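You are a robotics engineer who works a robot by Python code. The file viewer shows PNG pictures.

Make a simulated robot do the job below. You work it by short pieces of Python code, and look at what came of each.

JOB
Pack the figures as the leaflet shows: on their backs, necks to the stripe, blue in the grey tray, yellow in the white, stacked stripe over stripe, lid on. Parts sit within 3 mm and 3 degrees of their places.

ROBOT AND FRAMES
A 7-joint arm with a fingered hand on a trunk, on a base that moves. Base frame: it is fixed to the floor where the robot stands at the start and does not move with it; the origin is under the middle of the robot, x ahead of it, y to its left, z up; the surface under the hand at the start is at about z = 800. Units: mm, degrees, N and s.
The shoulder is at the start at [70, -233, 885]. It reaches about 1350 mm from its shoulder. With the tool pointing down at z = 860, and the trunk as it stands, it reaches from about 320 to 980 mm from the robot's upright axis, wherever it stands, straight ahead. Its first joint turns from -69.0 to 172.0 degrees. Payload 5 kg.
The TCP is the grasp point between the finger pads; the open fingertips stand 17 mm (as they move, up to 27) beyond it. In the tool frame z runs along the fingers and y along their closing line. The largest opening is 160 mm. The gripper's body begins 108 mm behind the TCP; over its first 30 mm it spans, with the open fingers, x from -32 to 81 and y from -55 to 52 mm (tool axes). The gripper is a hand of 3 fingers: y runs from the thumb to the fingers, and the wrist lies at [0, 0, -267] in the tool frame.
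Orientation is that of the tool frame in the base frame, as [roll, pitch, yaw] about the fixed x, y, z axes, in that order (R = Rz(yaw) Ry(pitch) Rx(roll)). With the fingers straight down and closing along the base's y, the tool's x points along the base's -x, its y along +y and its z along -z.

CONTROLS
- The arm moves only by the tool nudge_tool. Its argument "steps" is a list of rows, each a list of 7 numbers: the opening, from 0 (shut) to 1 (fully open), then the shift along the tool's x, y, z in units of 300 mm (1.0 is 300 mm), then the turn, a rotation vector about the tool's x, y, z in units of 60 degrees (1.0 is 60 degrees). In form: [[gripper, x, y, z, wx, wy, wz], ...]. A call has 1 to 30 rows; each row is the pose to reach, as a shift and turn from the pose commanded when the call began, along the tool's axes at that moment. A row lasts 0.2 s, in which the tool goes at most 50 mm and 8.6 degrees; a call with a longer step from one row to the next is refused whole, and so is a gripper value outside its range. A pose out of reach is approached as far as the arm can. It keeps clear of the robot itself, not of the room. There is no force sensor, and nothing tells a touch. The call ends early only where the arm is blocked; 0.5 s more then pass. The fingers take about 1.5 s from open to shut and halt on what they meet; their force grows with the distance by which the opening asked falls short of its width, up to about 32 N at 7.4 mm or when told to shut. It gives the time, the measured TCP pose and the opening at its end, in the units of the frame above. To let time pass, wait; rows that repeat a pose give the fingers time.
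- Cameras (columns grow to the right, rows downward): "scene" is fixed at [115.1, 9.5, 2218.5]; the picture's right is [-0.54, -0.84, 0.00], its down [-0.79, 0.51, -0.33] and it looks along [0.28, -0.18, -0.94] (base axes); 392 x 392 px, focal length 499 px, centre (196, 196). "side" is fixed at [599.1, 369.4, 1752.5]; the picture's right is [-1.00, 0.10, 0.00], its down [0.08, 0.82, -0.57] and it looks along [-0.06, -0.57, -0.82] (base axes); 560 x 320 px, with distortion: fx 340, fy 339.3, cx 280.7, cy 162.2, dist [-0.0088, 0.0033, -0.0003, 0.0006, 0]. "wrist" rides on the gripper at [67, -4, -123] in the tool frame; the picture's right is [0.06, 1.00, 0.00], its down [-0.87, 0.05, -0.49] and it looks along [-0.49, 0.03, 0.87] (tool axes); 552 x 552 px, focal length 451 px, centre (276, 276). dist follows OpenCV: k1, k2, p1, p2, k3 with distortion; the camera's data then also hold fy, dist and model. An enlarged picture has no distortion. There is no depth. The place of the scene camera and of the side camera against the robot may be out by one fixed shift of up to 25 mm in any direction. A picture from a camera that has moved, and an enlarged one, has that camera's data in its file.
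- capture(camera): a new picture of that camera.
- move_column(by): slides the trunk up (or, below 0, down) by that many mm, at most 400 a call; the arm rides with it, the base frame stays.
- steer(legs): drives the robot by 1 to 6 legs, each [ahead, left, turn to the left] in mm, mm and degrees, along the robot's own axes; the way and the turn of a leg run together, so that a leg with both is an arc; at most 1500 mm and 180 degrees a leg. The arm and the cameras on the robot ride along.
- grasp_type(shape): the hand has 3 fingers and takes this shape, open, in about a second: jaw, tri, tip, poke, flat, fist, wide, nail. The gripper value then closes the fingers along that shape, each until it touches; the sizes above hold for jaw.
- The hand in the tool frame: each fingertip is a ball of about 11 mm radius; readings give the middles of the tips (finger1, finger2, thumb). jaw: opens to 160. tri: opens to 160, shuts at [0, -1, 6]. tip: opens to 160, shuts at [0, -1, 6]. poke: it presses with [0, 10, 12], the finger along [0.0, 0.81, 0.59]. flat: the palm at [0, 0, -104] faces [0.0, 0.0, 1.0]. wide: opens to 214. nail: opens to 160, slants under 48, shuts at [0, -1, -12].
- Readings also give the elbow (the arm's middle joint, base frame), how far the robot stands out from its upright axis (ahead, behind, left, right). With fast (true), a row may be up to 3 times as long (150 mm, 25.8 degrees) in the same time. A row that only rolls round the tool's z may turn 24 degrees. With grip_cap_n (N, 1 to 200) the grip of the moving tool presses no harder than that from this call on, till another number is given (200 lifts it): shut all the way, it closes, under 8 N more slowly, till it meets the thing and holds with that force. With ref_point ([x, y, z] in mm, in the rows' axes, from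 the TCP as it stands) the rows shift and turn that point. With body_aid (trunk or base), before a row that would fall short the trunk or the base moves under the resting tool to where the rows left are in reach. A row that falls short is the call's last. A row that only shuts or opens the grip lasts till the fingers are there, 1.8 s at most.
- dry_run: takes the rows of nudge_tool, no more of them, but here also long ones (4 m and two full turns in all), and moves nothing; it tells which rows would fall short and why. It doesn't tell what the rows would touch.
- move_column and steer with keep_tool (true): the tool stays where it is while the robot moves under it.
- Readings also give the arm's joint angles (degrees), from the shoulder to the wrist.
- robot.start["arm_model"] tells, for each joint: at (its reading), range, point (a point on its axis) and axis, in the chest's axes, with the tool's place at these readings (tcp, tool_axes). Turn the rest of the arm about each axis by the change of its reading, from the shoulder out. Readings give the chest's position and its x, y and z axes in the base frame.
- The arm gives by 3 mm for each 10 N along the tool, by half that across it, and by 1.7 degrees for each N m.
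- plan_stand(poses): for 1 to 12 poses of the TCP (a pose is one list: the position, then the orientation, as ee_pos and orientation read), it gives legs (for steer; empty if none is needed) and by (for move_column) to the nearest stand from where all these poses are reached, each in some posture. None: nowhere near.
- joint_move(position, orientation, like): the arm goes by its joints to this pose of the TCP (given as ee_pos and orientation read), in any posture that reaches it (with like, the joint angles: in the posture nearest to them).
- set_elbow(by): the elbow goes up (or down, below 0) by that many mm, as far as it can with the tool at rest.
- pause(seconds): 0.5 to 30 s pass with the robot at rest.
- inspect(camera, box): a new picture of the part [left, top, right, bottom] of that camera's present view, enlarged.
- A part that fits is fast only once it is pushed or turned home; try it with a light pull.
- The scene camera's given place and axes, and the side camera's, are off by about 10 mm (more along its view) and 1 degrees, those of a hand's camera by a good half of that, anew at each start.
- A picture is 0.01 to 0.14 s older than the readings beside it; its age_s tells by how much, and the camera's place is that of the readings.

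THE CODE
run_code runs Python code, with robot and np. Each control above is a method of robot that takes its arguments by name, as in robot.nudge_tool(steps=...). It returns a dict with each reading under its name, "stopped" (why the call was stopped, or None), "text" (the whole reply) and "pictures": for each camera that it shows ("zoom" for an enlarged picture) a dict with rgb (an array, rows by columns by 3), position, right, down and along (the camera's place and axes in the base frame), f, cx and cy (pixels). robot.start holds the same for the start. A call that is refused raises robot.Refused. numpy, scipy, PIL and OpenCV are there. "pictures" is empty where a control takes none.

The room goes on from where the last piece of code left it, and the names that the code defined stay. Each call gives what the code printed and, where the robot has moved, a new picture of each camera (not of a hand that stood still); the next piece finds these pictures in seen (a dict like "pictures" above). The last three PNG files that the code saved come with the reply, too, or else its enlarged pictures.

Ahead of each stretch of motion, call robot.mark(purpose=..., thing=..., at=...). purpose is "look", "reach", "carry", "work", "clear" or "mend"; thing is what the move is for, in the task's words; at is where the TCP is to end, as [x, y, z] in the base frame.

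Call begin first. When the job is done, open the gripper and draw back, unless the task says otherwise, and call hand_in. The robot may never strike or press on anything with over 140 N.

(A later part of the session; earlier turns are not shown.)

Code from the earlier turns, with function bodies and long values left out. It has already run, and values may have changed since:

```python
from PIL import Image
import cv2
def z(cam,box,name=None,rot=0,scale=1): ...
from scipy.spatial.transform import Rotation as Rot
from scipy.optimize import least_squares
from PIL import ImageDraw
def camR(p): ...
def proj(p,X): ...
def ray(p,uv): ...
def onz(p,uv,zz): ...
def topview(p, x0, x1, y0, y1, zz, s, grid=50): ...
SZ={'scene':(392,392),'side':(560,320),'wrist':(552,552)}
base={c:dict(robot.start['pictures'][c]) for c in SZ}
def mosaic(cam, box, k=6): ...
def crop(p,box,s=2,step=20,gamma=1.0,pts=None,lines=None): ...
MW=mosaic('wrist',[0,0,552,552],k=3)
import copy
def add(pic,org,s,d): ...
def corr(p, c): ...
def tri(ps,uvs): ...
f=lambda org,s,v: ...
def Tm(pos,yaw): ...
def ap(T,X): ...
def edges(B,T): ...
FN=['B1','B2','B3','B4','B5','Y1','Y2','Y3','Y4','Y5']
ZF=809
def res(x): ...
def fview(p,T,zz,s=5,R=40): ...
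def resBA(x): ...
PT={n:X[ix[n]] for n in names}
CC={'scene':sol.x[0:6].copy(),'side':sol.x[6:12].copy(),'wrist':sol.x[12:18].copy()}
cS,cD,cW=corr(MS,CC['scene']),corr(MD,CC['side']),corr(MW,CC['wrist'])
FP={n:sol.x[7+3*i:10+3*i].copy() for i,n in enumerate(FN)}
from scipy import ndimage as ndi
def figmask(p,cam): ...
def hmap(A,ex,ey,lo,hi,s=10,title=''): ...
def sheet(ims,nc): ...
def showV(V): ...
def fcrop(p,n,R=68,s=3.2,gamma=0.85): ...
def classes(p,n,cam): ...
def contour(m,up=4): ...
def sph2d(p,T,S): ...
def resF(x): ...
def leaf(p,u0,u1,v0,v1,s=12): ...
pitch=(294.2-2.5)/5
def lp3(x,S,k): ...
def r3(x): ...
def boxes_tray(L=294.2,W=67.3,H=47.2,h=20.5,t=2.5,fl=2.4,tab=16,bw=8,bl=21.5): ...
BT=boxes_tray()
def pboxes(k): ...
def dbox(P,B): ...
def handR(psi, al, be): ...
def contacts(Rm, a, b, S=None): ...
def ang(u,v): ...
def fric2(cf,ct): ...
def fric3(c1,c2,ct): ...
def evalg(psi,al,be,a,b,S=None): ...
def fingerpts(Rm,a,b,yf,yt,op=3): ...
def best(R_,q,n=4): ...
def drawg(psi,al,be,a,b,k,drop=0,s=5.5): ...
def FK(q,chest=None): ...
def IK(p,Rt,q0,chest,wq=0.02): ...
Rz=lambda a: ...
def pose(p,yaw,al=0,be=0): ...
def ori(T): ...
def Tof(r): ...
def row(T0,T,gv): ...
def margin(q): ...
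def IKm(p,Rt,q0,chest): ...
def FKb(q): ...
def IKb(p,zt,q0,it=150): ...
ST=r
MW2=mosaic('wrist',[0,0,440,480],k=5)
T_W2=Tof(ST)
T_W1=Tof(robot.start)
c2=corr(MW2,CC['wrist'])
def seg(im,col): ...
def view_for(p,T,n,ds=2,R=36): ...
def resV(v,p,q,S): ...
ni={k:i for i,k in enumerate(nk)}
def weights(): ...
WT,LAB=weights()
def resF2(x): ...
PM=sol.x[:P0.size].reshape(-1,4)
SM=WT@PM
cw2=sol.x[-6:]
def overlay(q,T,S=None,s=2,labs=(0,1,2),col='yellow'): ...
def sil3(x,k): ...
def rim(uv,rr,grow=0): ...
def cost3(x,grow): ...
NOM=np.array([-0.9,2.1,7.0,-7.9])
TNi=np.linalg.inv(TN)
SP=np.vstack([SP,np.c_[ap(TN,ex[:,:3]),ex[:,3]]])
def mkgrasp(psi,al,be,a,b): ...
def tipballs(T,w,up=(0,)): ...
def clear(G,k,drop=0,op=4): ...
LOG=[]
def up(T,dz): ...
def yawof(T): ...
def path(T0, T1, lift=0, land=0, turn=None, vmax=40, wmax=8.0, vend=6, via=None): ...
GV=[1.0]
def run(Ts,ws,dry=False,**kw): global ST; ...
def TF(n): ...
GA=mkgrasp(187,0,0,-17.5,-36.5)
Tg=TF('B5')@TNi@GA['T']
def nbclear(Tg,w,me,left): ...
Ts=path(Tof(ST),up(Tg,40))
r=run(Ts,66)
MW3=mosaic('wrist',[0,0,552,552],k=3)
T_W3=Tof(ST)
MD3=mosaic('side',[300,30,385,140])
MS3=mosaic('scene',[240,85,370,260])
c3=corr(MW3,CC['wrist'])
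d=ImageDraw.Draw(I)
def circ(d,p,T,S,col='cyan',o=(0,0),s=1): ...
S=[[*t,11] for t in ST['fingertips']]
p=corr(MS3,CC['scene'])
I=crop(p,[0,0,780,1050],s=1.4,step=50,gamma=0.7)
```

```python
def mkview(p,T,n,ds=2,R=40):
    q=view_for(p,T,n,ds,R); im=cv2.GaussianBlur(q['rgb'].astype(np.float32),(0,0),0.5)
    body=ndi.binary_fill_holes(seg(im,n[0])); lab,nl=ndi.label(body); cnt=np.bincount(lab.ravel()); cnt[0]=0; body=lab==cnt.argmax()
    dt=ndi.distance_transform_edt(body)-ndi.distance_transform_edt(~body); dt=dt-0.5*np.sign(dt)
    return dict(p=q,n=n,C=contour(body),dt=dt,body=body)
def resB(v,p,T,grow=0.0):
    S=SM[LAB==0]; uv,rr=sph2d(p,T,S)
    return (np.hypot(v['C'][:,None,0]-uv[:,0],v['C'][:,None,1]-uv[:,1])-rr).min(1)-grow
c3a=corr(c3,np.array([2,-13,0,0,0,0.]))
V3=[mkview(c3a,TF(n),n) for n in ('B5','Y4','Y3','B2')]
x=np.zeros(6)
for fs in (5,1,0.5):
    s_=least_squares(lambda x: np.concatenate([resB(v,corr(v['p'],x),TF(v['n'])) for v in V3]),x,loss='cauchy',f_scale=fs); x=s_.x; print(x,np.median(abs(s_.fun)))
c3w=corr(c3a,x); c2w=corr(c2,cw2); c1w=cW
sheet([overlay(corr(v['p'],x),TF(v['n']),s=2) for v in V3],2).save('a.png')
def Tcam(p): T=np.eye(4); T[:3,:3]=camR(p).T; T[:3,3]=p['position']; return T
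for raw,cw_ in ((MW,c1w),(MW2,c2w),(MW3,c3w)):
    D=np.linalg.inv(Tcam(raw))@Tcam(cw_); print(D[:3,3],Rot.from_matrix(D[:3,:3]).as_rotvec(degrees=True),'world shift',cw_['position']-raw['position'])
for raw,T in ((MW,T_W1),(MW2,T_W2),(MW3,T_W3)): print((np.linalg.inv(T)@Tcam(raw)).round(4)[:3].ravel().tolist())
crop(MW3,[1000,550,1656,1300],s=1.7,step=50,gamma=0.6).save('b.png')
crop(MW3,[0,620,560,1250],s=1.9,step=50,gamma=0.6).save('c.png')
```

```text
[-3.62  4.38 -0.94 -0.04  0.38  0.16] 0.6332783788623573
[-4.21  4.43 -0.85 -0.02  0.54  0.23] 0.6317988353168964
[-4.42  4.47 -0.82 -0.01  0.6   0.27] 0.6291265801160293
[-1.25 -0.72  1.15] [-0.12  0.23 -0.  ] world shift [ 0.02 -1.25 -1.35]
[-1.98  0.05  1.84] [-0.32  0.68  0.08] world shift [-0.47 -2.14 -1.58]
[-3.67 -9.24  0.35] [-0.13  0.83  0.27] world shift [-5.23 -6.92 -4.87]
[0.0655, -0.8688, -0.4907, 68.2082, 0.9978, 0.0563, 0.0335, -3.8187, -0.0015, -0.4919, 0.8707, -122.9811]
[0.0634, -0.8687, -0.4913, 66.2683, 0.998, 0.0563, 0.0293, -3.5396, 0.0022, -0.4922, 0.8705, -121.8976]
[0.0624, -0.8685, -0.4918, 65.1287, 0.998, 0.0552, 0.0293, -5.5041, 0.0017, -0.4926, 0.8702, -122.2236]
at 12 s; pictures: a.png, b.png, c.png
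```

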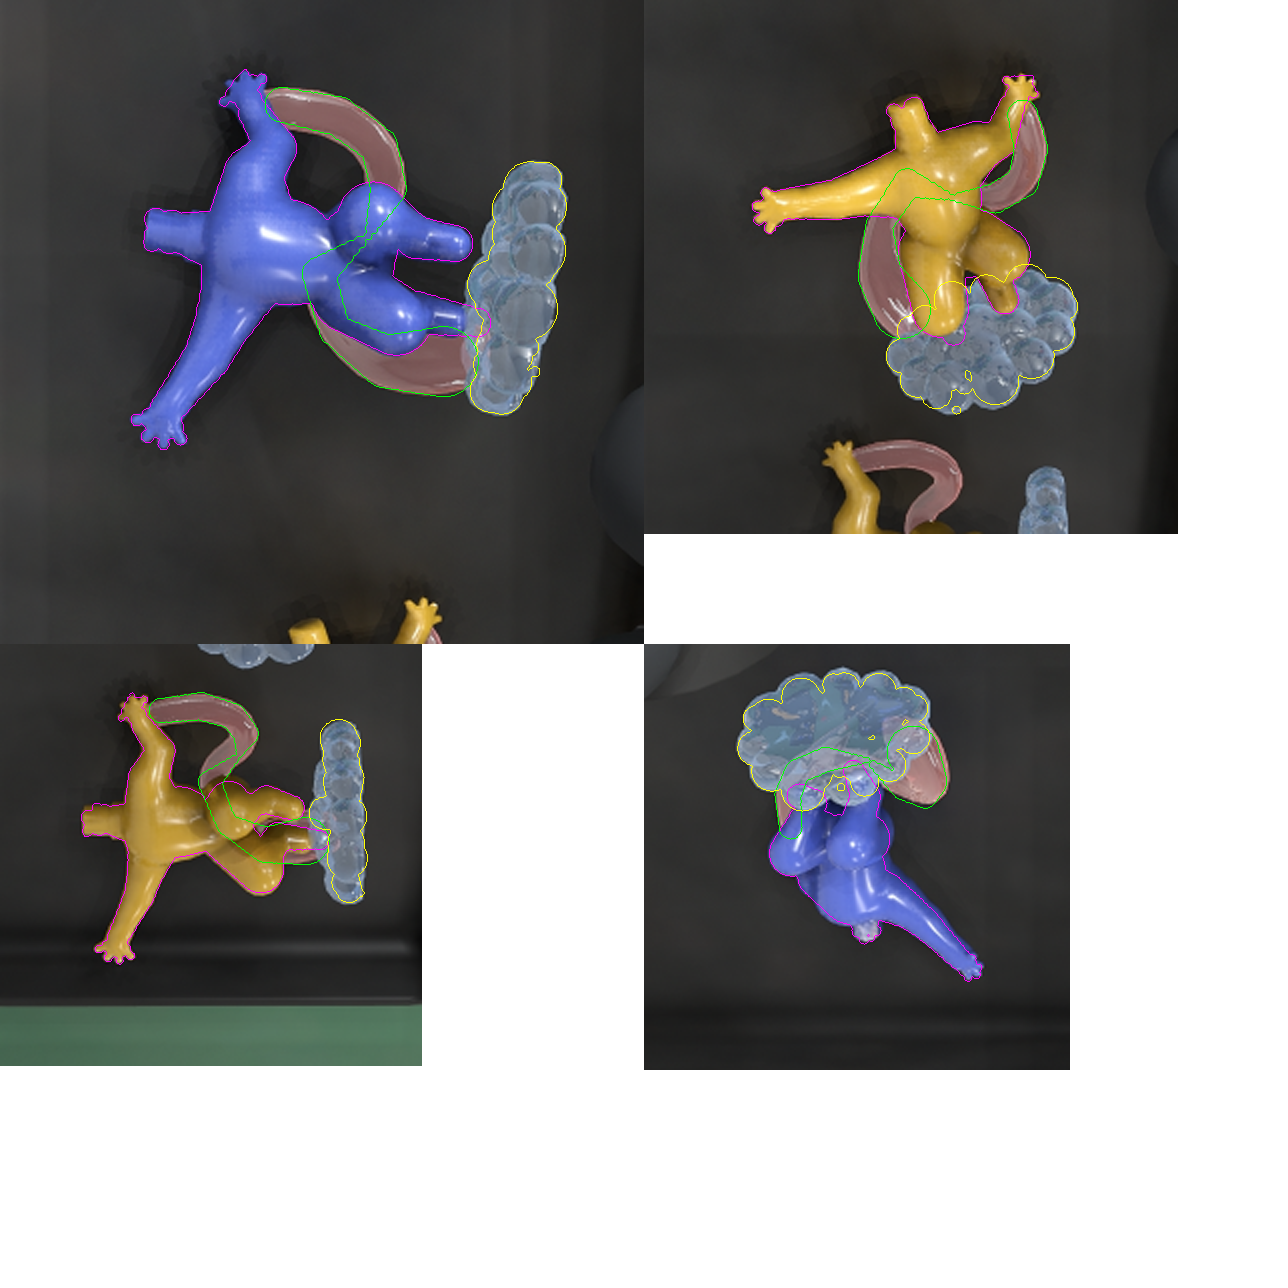

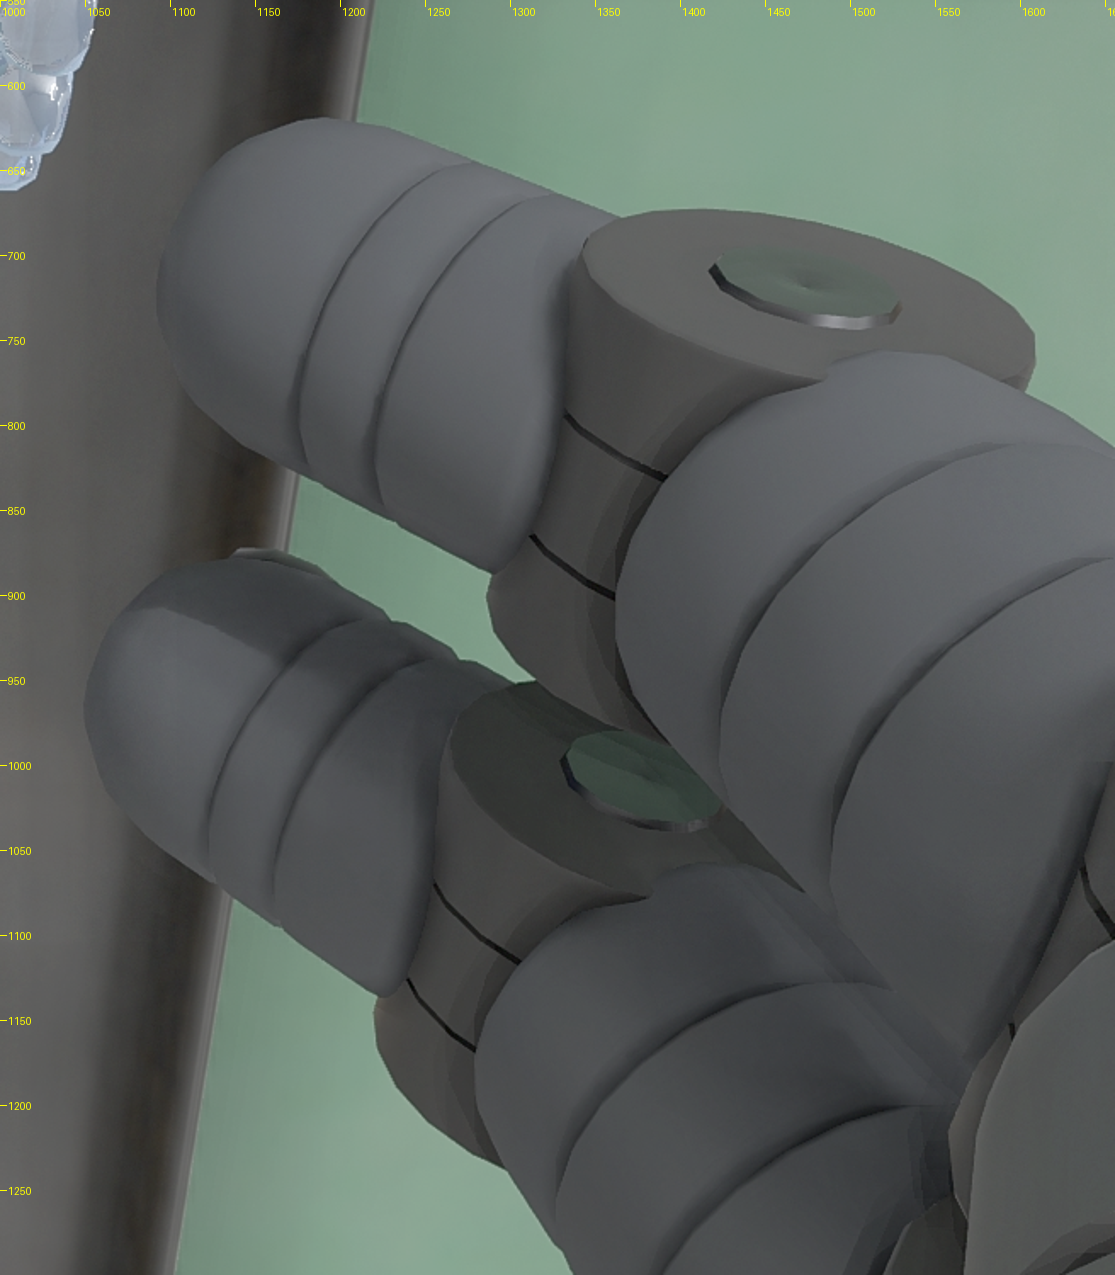

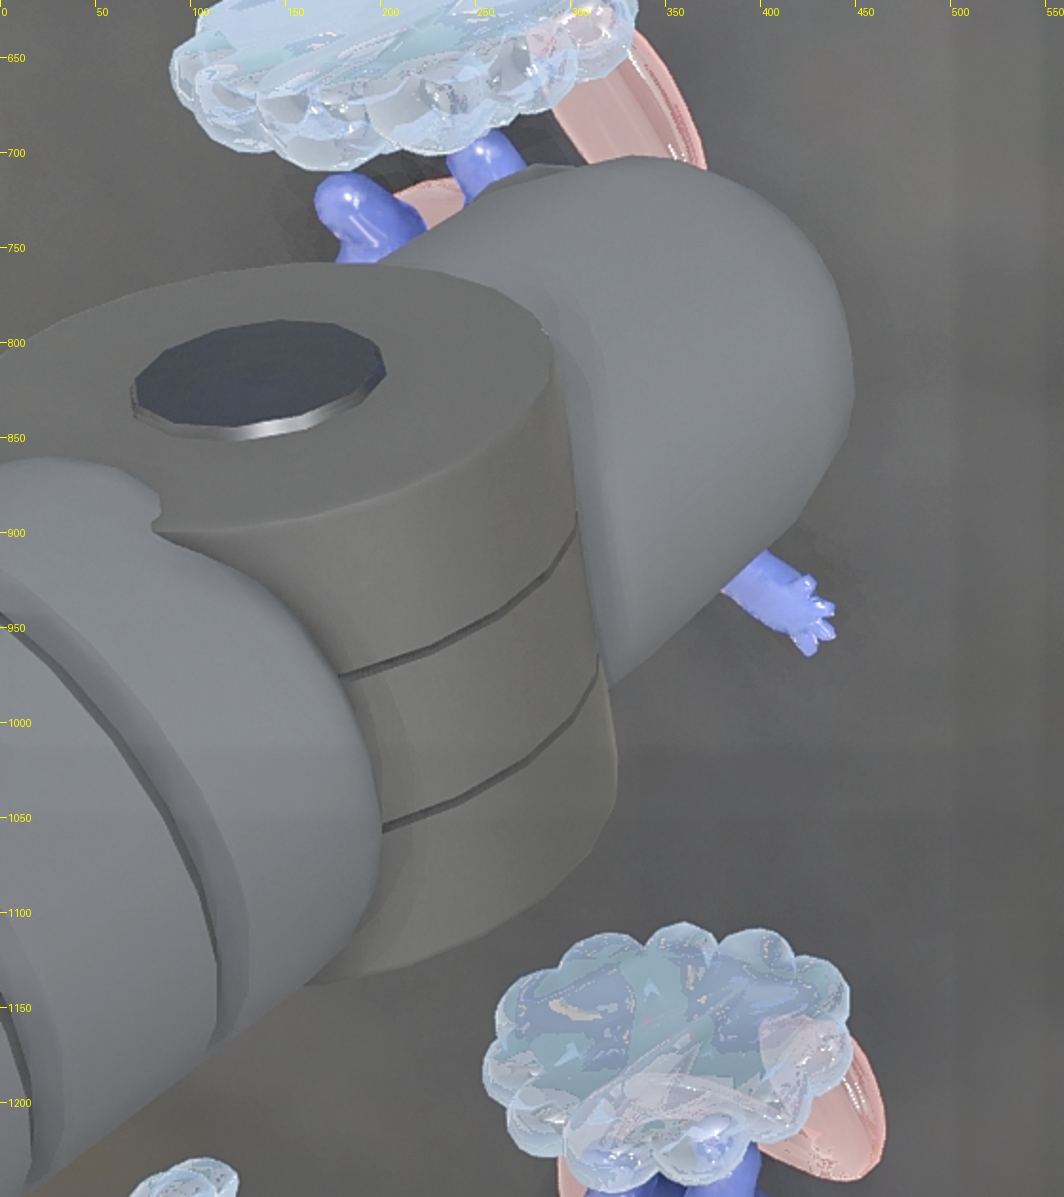

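```python
o1=[f((1000,550),1.7,v) for v in [(325,117),(270,128),(225,152),(190,190),(165,240),(156,290),(162,335),(180,385),(210,420)]]
o2=[f((1000,550),1.7,v) for v in [(235,557),(180,567),(135,600),(100,645),(84,705),(92,750),(115,795)]]
o3=[f((0,620),1.9,v) for v in [(640,155),(700,166),(770,203),(820,260),(845,320),(854,390),(845,440)]]
o4=[f((900,0),1,v) for v in [(755,641),(700,652),(660,685),(639,740),(648,790)]]
o5=[f((900,0),1,v) for v in [(660,894),(610,902),(572,925),(556,965),(560,1010)]]
HE0=np.eye(4); HE0[:3,:3]=Rot.from_matrix(np.mean([(np.linalg.inv(T)@Tcam(raw))[:3,:3] for raw,T in ((MW,T_W1),(MW2,T_W2),(MW3,T_W3))],0)).as_matrix(); HE0[:3,3]=[66.8,-4.2,-122.6]
def dT(c): T=np.eye(4); T[:3,:3]=Rot.from_rotvec(np.radians(c[3:6])).as_matrix(); T[:3,3]=c[:3]; return T
def vec(T): return np.r_[T[:3,3],Rot.from_matrix(T[:3,:3]).as_rotvec(degrees=True)]
def withT(p,T): q=dict(p); q['position']=T[:3,3].copy(); q['right'],q['down'],q['along']=T[:3,:3].T.copy(); return q
for nm,p,o,r_ in (('f1',MW3,o1,11),('f2',MW3,o2,11),('th',MW3,o3,12),('f1o',MW,o4,11),('f2o',MW,o5,11)):
    q=withT(p,HE0); d=ray(q,np.array(o)); s_=least_squares(lambda c: np.linalg.norm(np.cross(c-q['position'],d),axis=1)-r_,q['position']+d.mean(0)*140+[0,0,0]); print(nm,s_.x,s_.fun.std())
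def rHE(x,usecam,full=False):
    HE=HE0@dT(x[:6]); Wd=Tm([500,-300,810],0)@dT(x[6:12])@Tm([-500,300,-810],0); r=[]; out=[]
    for raw,T,cw_,sg in ((MW,T_W1,c1w,1.5),(MW2,T_W2,c2w,1),(MW3,T_W3,c3w,1)):
        Tc=Tcam(raw)@dT(x[:6]) if usecam else T@HE
        Tw=Tcam(cw_).copy(); Tw[:3,3]=np.array([500,-300,810])+(Tw[:3,3]-[500,-300,810])*(1+x[14]); e=vec(np.linalg.inv(Tc)@Wd@Tw); out.append(e); r+=list(e[:3]/(0.8*sg))+list(e[3:]/(0.15*sg))
    for p,o,c,r_ in ((MW3,o1,(15,43.7,6),x[12]),(MW3,o2,(-15,43.7,6),x[12]),(MW3,o3,(0,-44.8,5),x[13]),(MW,o4,(15,90.5,6),x[12]),(MW,o5,(-15,90.5,6),x[12])):
        q=withT(p,HE); e=np.linalg.norm(np.cross(np.array(c)-q['position'],ray(q,np.array(o))),axis=1)-r_; r+=list(e/0.5); out.append(e)
    r+=list(x[:3]/6)+list(x[3:6]/0.6)+list(x[9:11]/0.15)+[(x[12]-11)/0.5,(x[13]-12)/0.5,x[14]/0.005]
    return out if full else np.array(r)
for uc in (0,1):
    s_=least_squares(rHE,np.r_[np.zeros(12),11,12,0],args=(uc,)); print(uc,s_.cost,s_.x.round(3).tolist()); [print('   ',e) for e in rHE(s_.x,uc,True)]
```

```text
f1 [ 8.28 38.82  8.56] 0.07458101485086757
f2 [-26.96  40.18  13.2 ] 0.09869594239298758
th [ -4.06 -51.35  -0.66] 0.06171023222377095
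f1o [ 8.94 88.27  8.59] 0.12666332156069404
f2o [-26.72  91.76  14.38] 0.12851096578871124
0 12.752463565881783 [5.924, -5.874, 3.007, -0.109, 0.413, 0.601, -2.469, 7.933, -0.192, 0.036, 0.098, -0.534, 10.724, 12.193, -0.007]
    [ 0.2   1.17 -0.92  0.11 -0.25 -0.14]
    [-0.75 -0.64 -0.84 -0.12 -0.11 -0.09]
    [-0.56  0.22  1.29  0.02  0.14  0.21]
    [-0.11  0.14  0.31  0.24  0.18  0.13 -0.02  0.02 -0.17]
    [-0.57 -0.2  -0.22  0.07  0.27  0.1  -0.11]
    [-0.06  0.09  0.17  0.07 -0.06 -0.01 -0.02]
    [-0.02  0.31  0.1  -0.22 -0.19]
    [-0.42 -0.2   0.32  0.02 -0.03]
1 14.167913593055466 [5.591, -5.876, 3.241, -0.133, 0.526, 0.479, -1.717, 7.848, 0.284, 0.043, 0.045, -0.359, 10.795, 12.136, -0.01]
    [ 0.04  1.94  0.46  0.05 -0.43 -0.14]
    [-0.98 -0.37 -0.79 -0.13 -0.02 -0.08]
    [ 0.09 -0.02  0.85  0.02  0.18  0.13]
    [-0.17  0.12  0.32  0.27  0.22  0.18  0.02  0.04 -0.16]
    [-0.62 -0.23 -0.25  0.04  0.23  0.05 -0.17]
    [-0.19 -0.02  0.1   0.06 -0.02  0.09  0.11]
    [ 0.03  0.39  0.18 -0.17 -0.22]
    [-0.37 -0.15  0.33 -0.01 -0.11]
at 12 s; pictures: none, as the robot has not moved
```

```python
xh=(least_squares(rHE,np.r_[np.zeros(12),11,12,0],args=(0,)).x+least_squares(rHE,np.r_[np.zeros(12),11,12,0],args=(1,)).x)/2
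HEc=dT(xh[:6]); HE=HE0@HEc; KS=0.993; Cm=np.array([500,-300,810.])
Wd=Tm(Cm,0)@dT(xh[6:12])@Tm(-Cm,0)
def m2b(T): T=T.copy(); T[:3,3]=Cm+(T[:3,3]-Cm)*KS; return Wd@T
def flat(T): return Tm(T[:3,3],np.degrees(np.arctan2(T[1,0],T[0,0])))
FT={n:flat(m2b(TF(n))) for n in FN}
cen=np.mean([PT[k] for k in('T1','T2','T3','T4')],0); TG=flat(m2b(Tm([cen[0],cen[1],cen[2]-47.2],-134.43)))
FIX={'scene':m2b(Tcam(cS)),'side':m2b(Tcam(cD))}
PT0=copy.deepcopy(PT); PTb={k:m2b(Tm(v,0))[:3,3] for k,v in PT.items()}
SM=SM*KS; PM=PM*KS; SP=SP*KS; BT=BT*KS; pitch*=KS; NOM[:3]*=KS; TN=Tm(NOM[:3],NOM[3]); TNi=np.linalg.inv(TN)
print({n:(FT[n][:3,3].round(1)) for n in FN},TG[:3,3])
def Tmeas(r,pic=None):
    T=Tof(r)
    if pic is not None:
        T2=Tcam(pic)@np.linalg.inv(HE0); T=T@dT(vec(np.linalg.inv(T)@T2)/2)
    return T
TC=Tmeas(ST,MW3); TC=TC@dT(vec(np.linalg.inv(TC)@up(Tg,40))/4); print(TC[:3,3],ori(TC))
def wcam(p,T=None): return withT(p,(TC if T is None else T)@HE)
def wshot(Pw,R=45,T=None):
    b=wcam(base['wrist'],T); c=proj(b,Pw); h=max(46,R*b['f']/((np.array(Pw)-b['position'])@b['along'])); h=min(h,275)
    l=int(np.clip(c[0]-h,0,552-2*h)); t=int(np.clip(c[1]-h,0,552-2*h))
    raw=robot.inspect(camera='wrist',box=[l,t,l+int(2*h),t+int(2*h)])['pictures']['zoom']
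    q=wcam(raw,T); q['raw']=Tcam(raw); return q
def fshot(cam,Pw,k=6):
    b=withT(base[cam],FIX[cam]); c=proj(b,Pw); W,H=SZ[cam]; w,h=int(W/k),int(H/k)
    l=int(np.clip(c[0]-w/2,0,W-w)); t=int(np.clip(c[1]-h/2,0,H-h))
    return withT(robot.inspect(camera=cam,box=[l,t,l+w,t+h])['pictures']['zoom'],FIX[cam])
def bodyview(q,T,col,R=42):
    im=cv2.GaussianBlur(q['rgb'].astype(np.float32),(0,0),0.7); m=seg(im,col)
    c=proj(q,ap(T,[2,2,13])); pp=q['f']/np.linalg.norm(ap(T,[2,2,13])-q['position'])
    m=ndi.binary_fill_holes(m); lab,nl=ndi.label(m); keep=np.zeros_like(m)
    for i in range(1,nl+1):
        mm=lab==i
        if mm.sum()>12*pp*pp and np.linalg.norm(np.array(ndi.center_of_mass(mm))[::-1]-c)<30*pp: keep|=mm
    C=contour(keep,up=2); H,W=m.shape; C=C[(C[:,0]>3)&(C[:,1]>3)&(C[:,0]<W-3)&(C[:,1]<H-3)]
    if len(C)>500: C=C[np.linspace(0,len(C)-1,500).astype(int)]
    return dict(p=q,C=C,pp=pp,body=keep)
def fitfig(views,T,free=(0,1,2,5),init=True,prior=None):
    free=list(free); Cc=Tm([2,0,13],0)
    def mk(x):
        c=np.zeros(6); c[free]=x; return T@Cc@dT(c)@np.linalg.inv(Cc)
    def rr(x):
        r=[resB(v,v['p'],mk(x))/v['pp'] for v in views]
        if prior is not None: r.append(x/np.array(prior)*0.2)
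        return np.concatenate(r)
    x=np.zeros(len(free))
    for fs in ((3,1,0.3,0.15) if init else (0.5,0.15)):
        s_=least_squares(rr,x,loss='cauchy',f_scale=fs,x_scale=1); x=s_.x
    return mk(x),x,float(np.median(abs(s_.fun)))
def drawtips(I,q,T,w,s=1):
    circ(ImageDraw.Draw(I),q,T,[(15,w/2+11,6,10.8),(-15,w/2+11,6,10.8),(0,-w/2-12,5,12.1)],s=s); return I
q=wshot(ap(FT['B5'],[2,-2,12])); v=bodyview(q,FT['B5'],'B')
for fr in ((0,1,5),(0,1,2,5),(0,1,2,3,4,5)):
    T,x,e=fitfig([v],FT['B5'],fr); print(fr,x,e)
T,x,e=fitfig([v],FT['B5']); overlay(q,T).save('a.png')
GA=mkgrasp(187,0,0,-17.4,-36.3); print(GA['w'],GA['f2'],clear(GA,2))
```

```text
{'B1': array([ 354.3, -568.7,  809. ]), 'B2': array([ 489.3, -407. ,  809. ]), 'B3': array([ 400. , -452.3,  809.1]), 'B4': array([ 309.3, -501.8,  809.1]), 'B5': array([ 326.6, -400. ,  809.2]), 'Y1': array([ 536. , -479.9,  808.9]), 'Y2': array([ 447.6, -524.4,  809. ]), 'Y3': array([ 469.4, -326.8,  809.1]), 'Y4': array([ 395.5, -363.9,  809.1]), 'Y5': array([ 253.5, -436.8,  809.3])} [698.6   -1.08 806.89]
[ 343.59 -400.12  880.55] [ 179.94    0.09 -155.66]
(0, 1, 5) [0.36 0.6  0.19] 0.14132998555275028
(0, 1, 2, 5) [0.42 0.61 0.2  0.2 ] 0.13622918387253155
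(0, 1, 2, 3, 4, 5) [ 0.47  0.61  0.29 -0.79 -0.88  0.56] 0.1296590692393665
52.56610967568537 31.007910644261333 -0.21206381243619
at 12 s; pictures: a.png
```

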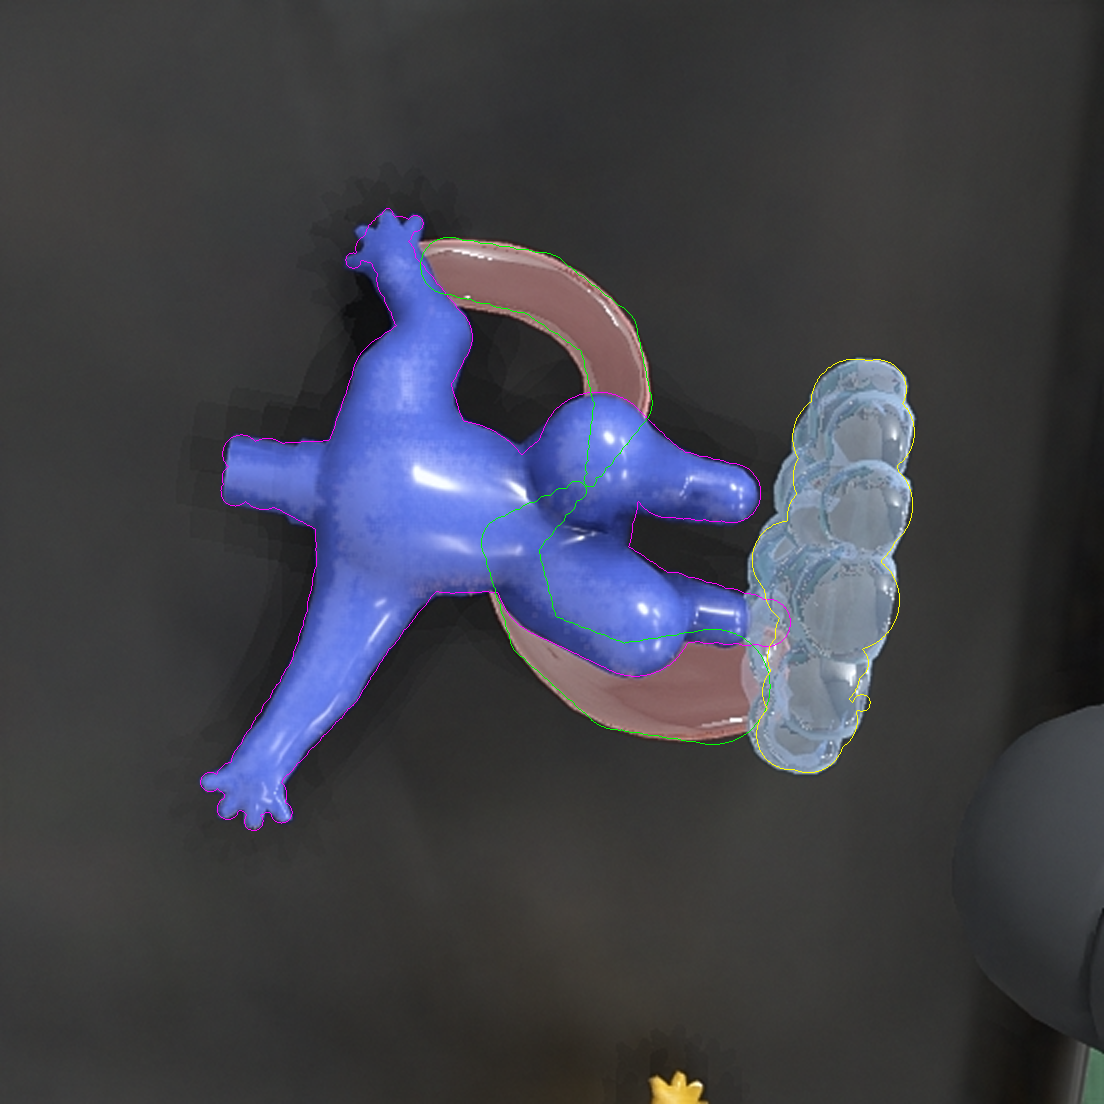

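```python
HIST=[]
def run(Ts,ws,dry=False,**kw):
    global ST,TC
    if np.isscalar(ws): ws=[ws]*len(Ts)
    ws=list(ws)
    while len(Ts):
        rows=[row(TC,T,np.clip(w/160,0,1)) for T,w in zip(Ts[:30],ws[:30])]
        if dry:
            t=robot.dry_run(steps=rows)['text'].split('\n')[0]; print(len(Ts),'rows:',t); return t
        r=robot.nudge_tool(steps=rows,**kw); ST=r; GV[0]=ws[:30][-1]; TC=Ts[:30][-1].copy(); LOG.append(r['text'])
        D=np.linalg.inv(TC)@Tof(r); HIST.append((TC.copy(),r))
        print('t',r['t'],'pos',r['ee_pos'],'err',(Tof(r)[:3,3]-TC[:3,3]).round(1),Rot.from_matrix(D[:3,:3]).as_rotvec(degrees=True).round(2),'w',r['width'],'tips',r['fingertips'],'q',np.round(r['joint angles']).astype(int).tolist(),'stop',r['stopped'])
        if r['stopped'] or np.linalg.norm(D[:3,3])>8: print(r['text']); raise RuntimeError('fell short')
        Ts=Ts[30:]; ws=ws[30:]
    return r
def mark(p,t,T): robot.mark(purpose=p,thing=t,at=[float(round(v,1)) for v in T[:3,3]])
FT['B5']=T; Tg=T@TNi@GA['T']; print(vec(np.linalg.inv(TC)@Tg))
mark('reach','blue figure',Tg)
run(path(TC,Tg,land=15,vmax=20),60)
def look(n,T,w,free=(0,1,2,5),name='a.png',R=58):
    q=wshot(ap(T,[-2,-2,15]),R); v=bodyview(q,T,n[0]); T2,x,e=fitfig([v],T,free); print('fit',free,x,'res %.2f'%e,'cam-vs-cmd',vec(np.linalg.inv(TC@HE0)@q['raw']).round(1))
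    drawtips(overlay(q,T2),q,TC,w,2).save(name); return T2,q
T,q=look('B5',T,60)
print('grasp error in tool',vec(np.linalg.inv(TC)@T@TNi@GA['T']))
p=fshot('side',TC[:3,3]); drawtips(overlay(p,T),p,TC,60,2).save('b.png')
```

```text
[-0.73  9.08 41.82  0.06  0.09  0.01]
t 13.8 pos [340.2, -390.6, 839.3] err [-0.4  0.9  0.6] [ 0.   -0.   -0.27] w 58.8 tips [[15.4, 40.1, 6.6], [-15.2, 40.4, 6.5], [0.3, -42.4, 4.8]] q [108, 56, -126, 121, -67, -2, -4] stop None
fit (0, 1, 2, 5) [-0.48  0.06 -1.18 -0.31] res 0.18 cam-vs-cmd [ 0.7  0.4 -0.1  0.1  0.3 -0.2]
grasp error in tool [-0.46 -0.28  1.18  0.    0.    0.31]
at 14 s; pictures: scene, wrist, side, a.png, b.png
```

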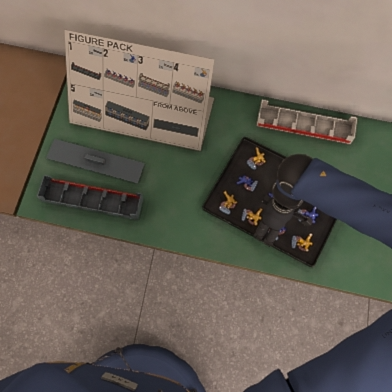

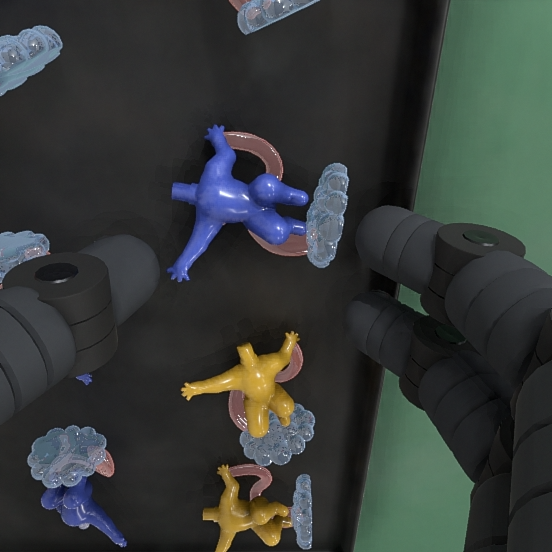

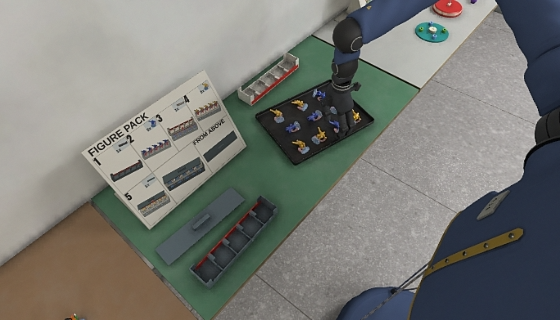

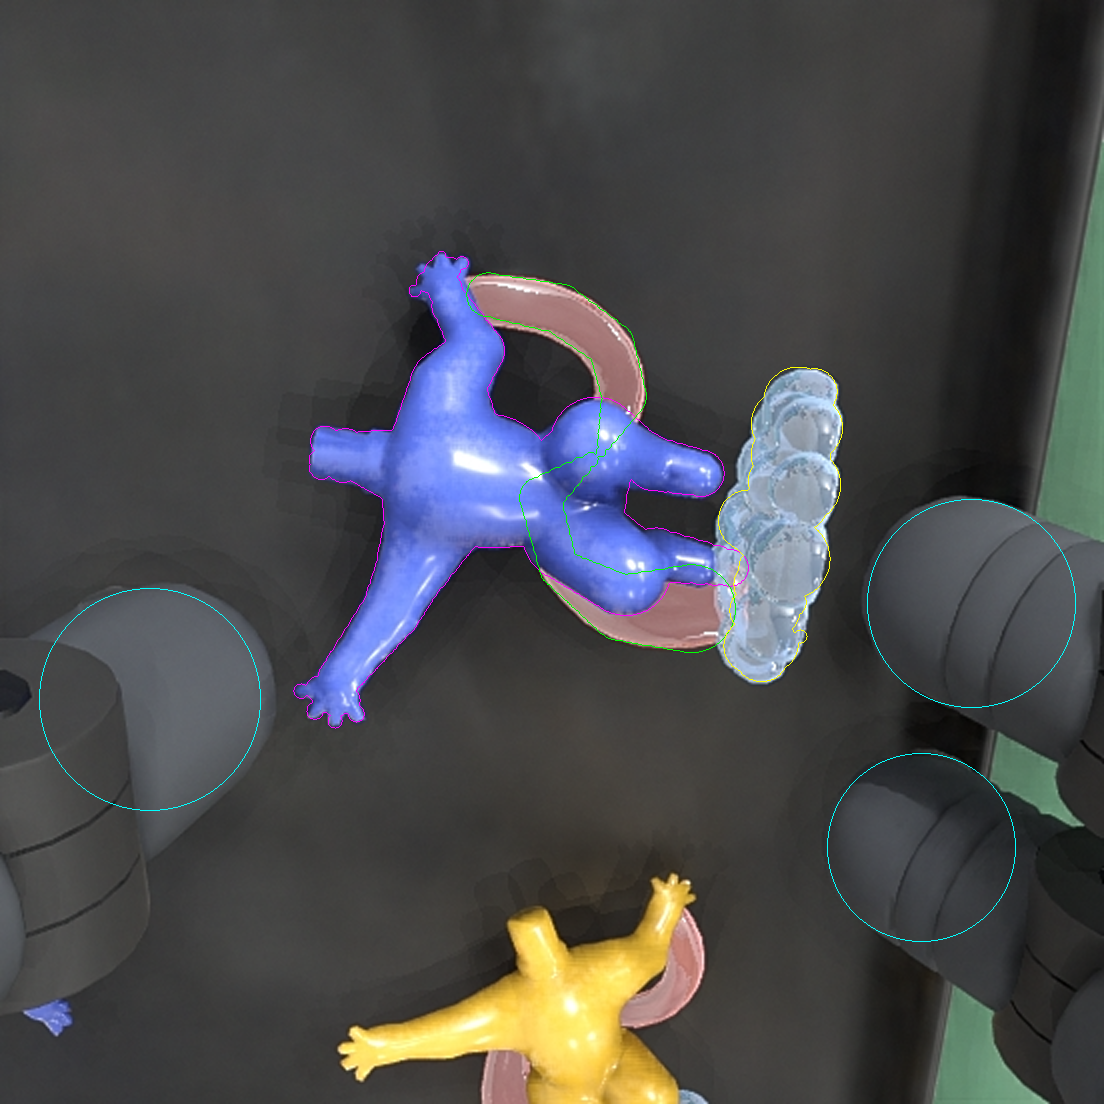

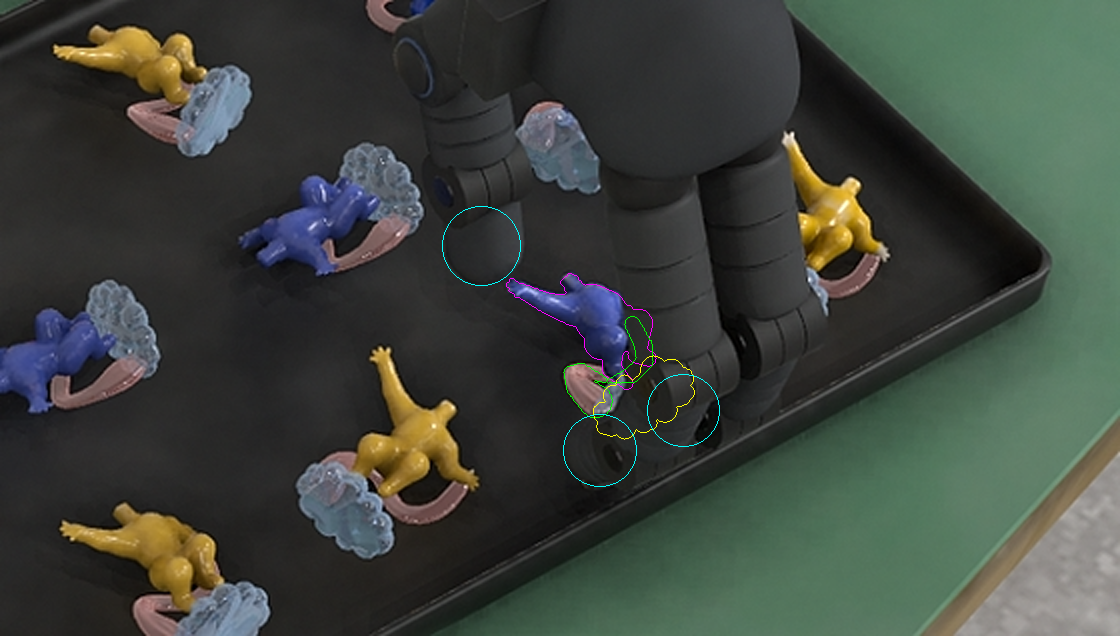

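```python
Tg=TC@dT(np.array([-0.3,0,0.8,0,0,0]))
run([Tg,Tg,Tg],[60,49.5,49.5],grip_cap_n=5)
T,q=look('B5',T,ST['width'],(0,1,2,3,4,5))
print('in hand vs plan',vec(TN@np.linalg.inv(T)@TC@np.linalg.inv(GA['T'])))
```

```text
t 15.3 pos [340.0, -389.1, 839.5] err [-0.8  2.3  1.6] [ 0.   -0.   -0.27] w 49.2 tips [[14.9, 34.6, 5.8], [-14.9, 35.1, 6.4], [0.1, -35.8, 5.3]] q [108, 55, -126, 121, -67, -2, -4] stop None
fit (0, 1, 2, 3, 4, 5) [-0.4  -0.66  0.74 -1.03 -0.24  5.28] res 0.18 cam-vs-cmd [ 1.3  1.6 -0.4  0.2  0.1 -0.1]
in hand vs plan [ 0.52  0.85 -0.38  1.05  0.09 -4.98]
at 15 s; pictures: scene, wrist, side, a.png
```

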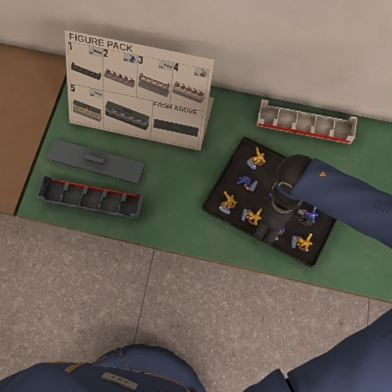

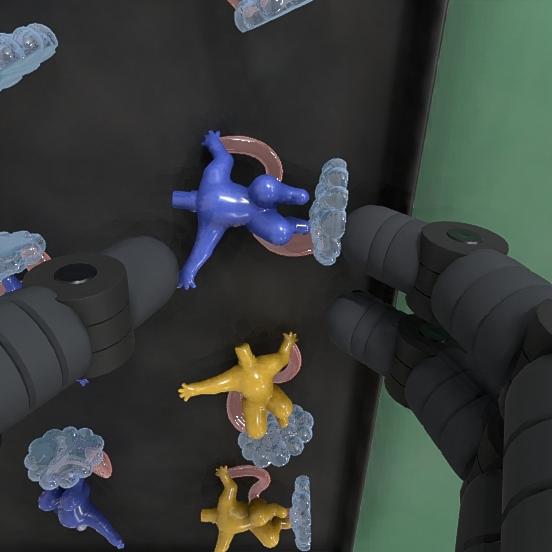

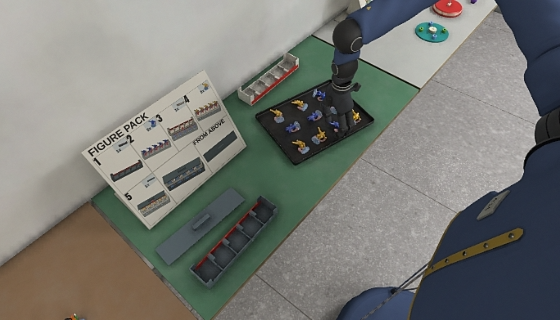

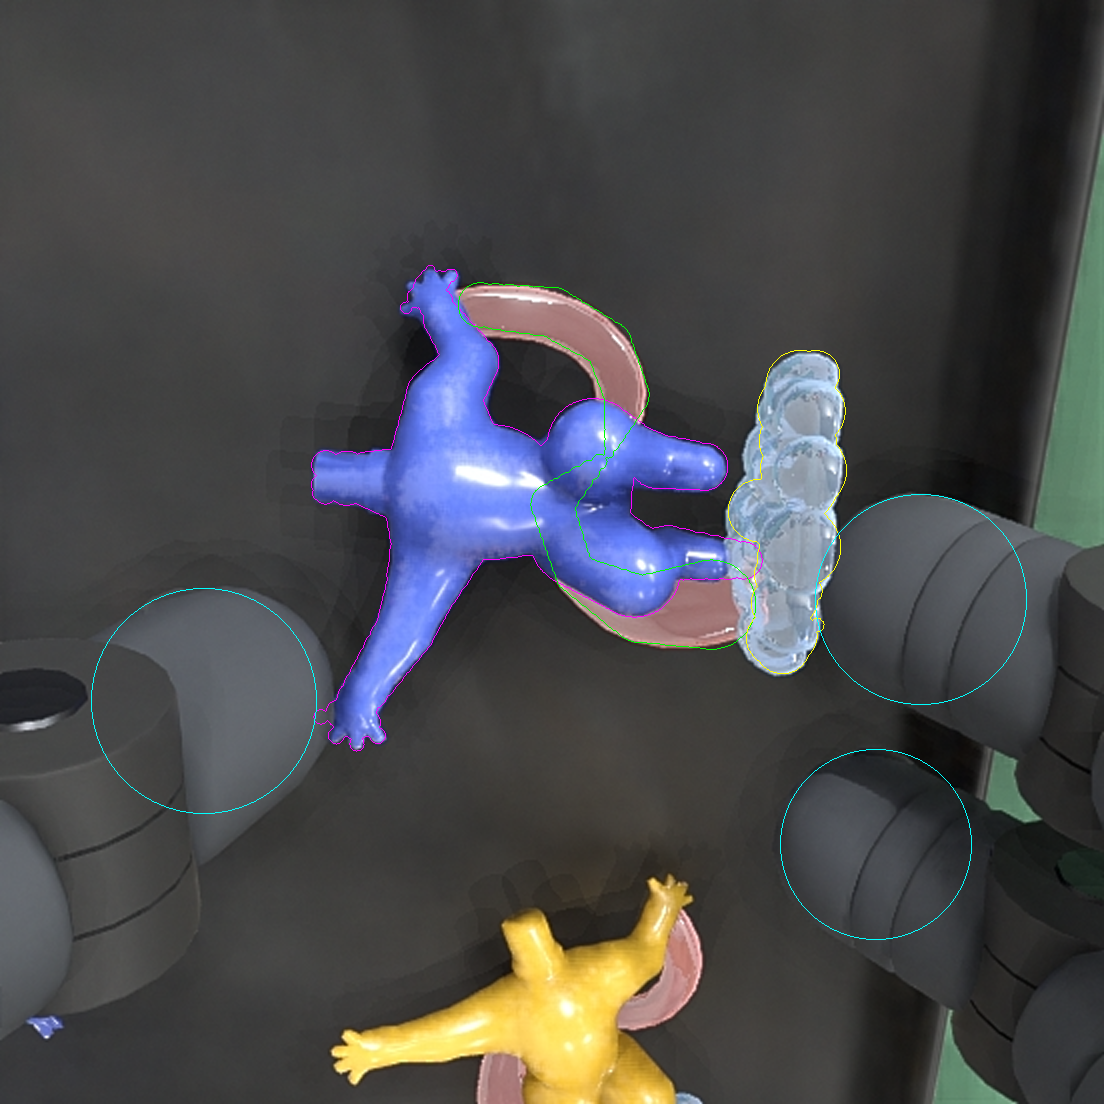

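```python
run([TC,TC],[44.5,44.5],grip_cap_n=5)
T,q=look('B5',T,ST['width'],(0,1,2,3,4,5))
print('in hand vs plan',vec(TN@np.linalg.inv(T)@TC@np.linalg.inv(GA['T'])))
```

```text
t 16.5 pos [339.9, -389.1, 839.6] err [-0.9  2.3  1.7] [ 0.   -0.   -0.27] w 43.3 tips [[15.4, 29.7, 5.4], [-14.8, 30.0, 6.4], [0.1, -32.4, 4.1]] q [108, 55, -126, 121, -67, -2, -4] stop None
fit (0, 1, 2, 3, 4, 5) [-5.22  5.54 -0.04 -0.73 -1.57 20.42] res 0.15 cam-vs-cmd [ 1.4  1.5 -0.5  0.2  0.1 -0.1]
in hand vs plan [  1.74  -5.83  -0.52   1.94   1.4  -25.41]
at 17 s; pictures: scene, wrist, side, a.png
```

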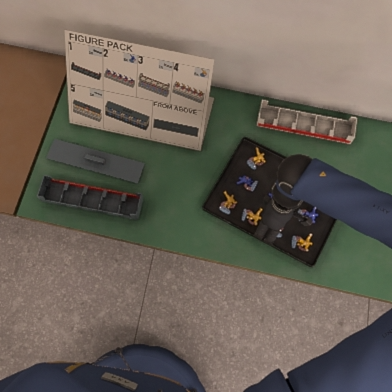

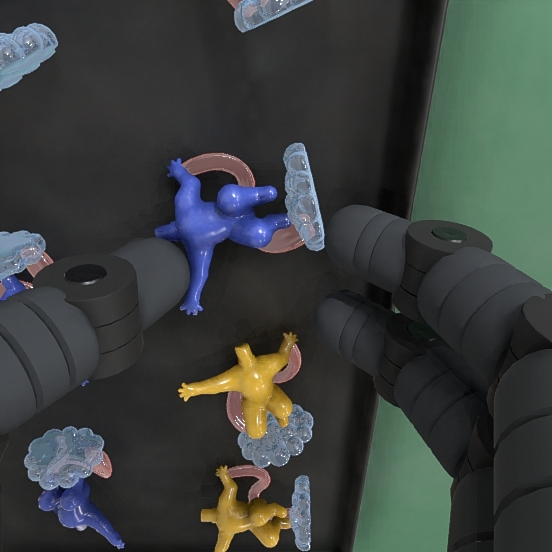

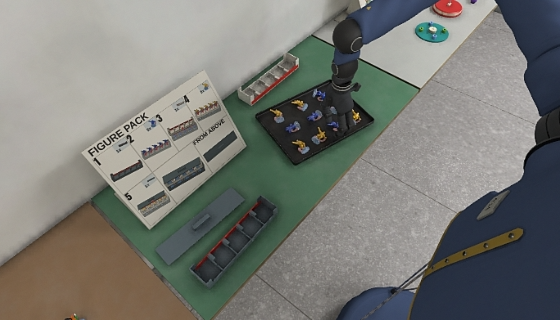

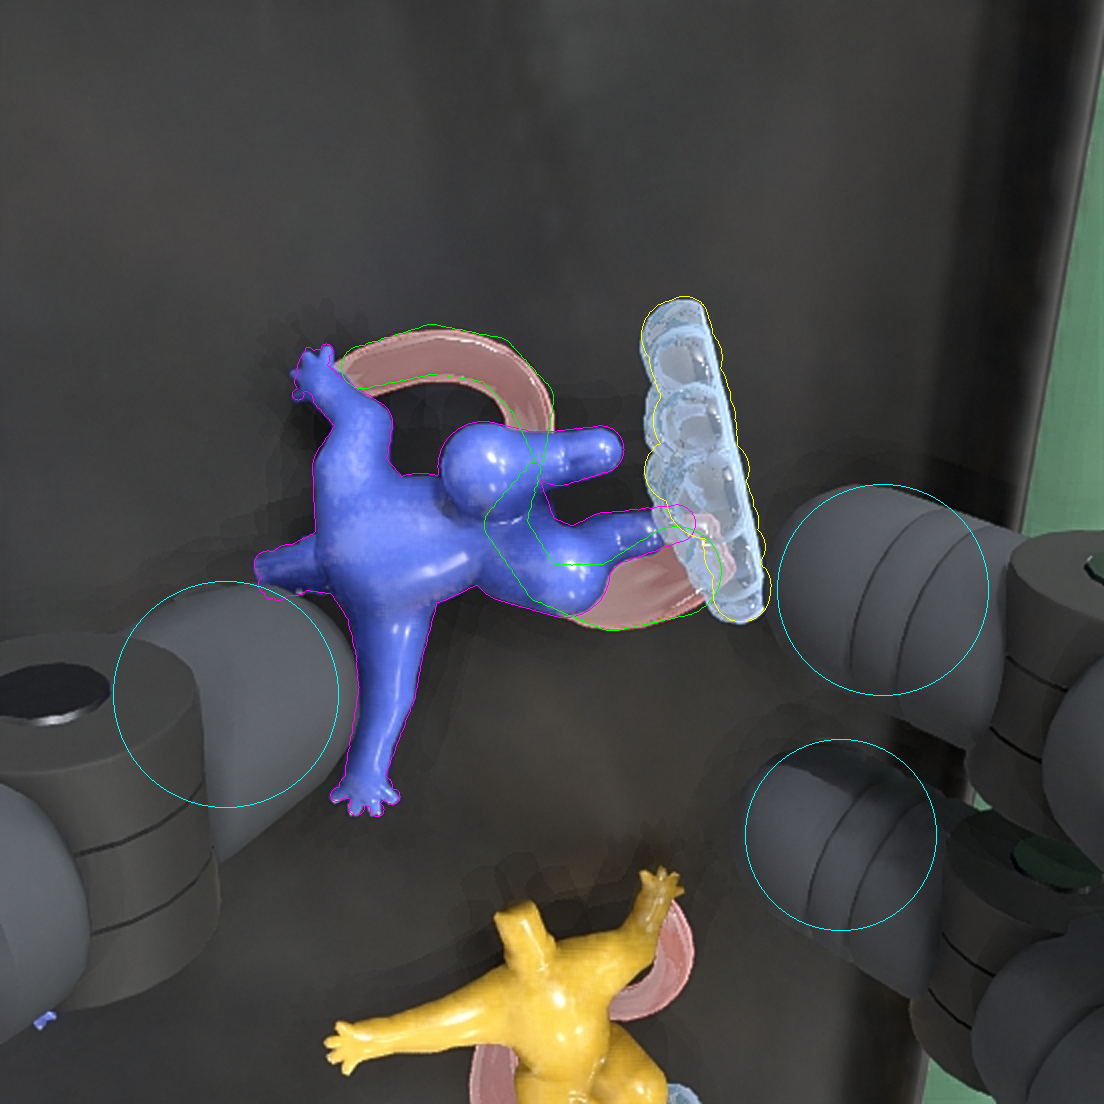

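```python
r=robot.capture(camera='wrist'); print(r['text'])
T,q=look('B5',T,ST['width'],(0,1,2,3,4,5))
print(vec(np.linalg.inv(FT['B5'])@T))
p=fshot('side',TC[:3,3]); drawtips(overlay(p,T),p,TC,43.3,2).save('b.png')
q2=wshot(ap(TC,[8,0,5]),40); Image.fromarray((255*(q2['rgb']/255)**0.6).astype(np.uint8)).resize((1104,1104),Image.BICUBIC).save('c.png')
for w_ in (43.3,):
    Pb=ap(TN@np.linalg.inv(T),tipballs(TC,w_)); print(Pb)
    for b_,rr in zip(Pb,(11,11,12)):
        d=np.linalg.norm(SP[:,:3]-b_,axis=1)-SP[:,3]-rr; j=np.argsort(d)[:4]; print(d[j],SP[j,:3].ravel())
```

```text
taken
fit (0, 1, 2, 3, 4, 5) [-0.02  0.01 -0.    0.03 -0.17  0.06] res 0.15 cam-vs-cmd [ 1.4  1.5 -0.5  0.2  0.1 -0.1]
[-5.91  3.34 -0.63 -1.67 -1.81 25.48]
[[-10.46 -37.47  28.83]
 [-38.91 -27.98  29.74]
 [ -3.63  30.08  32.27]]
[0.67 0.72 0.72 0.94] [ -9.36 -23.45  24.66  -8.45 -23.48  24.82  -6.45 -23.48  26.81  -6.22 -23.55  28.67]
[15.77 16.32 17.2  17.57] [-11.85 -23.48  18.01  -9.36 -23.45  24.66  -8.45 -23.48  24.82  -8.45 -23.48  22.84]
[0.27 0.46 1.12 1.2 ] [ 2.58 25.63 21.32  1.39 25.97 20.78  2.7  23.44 20.25  2.11 23.61 19.98]
at 17 s; pictures: a.png, b.png, c.png
```

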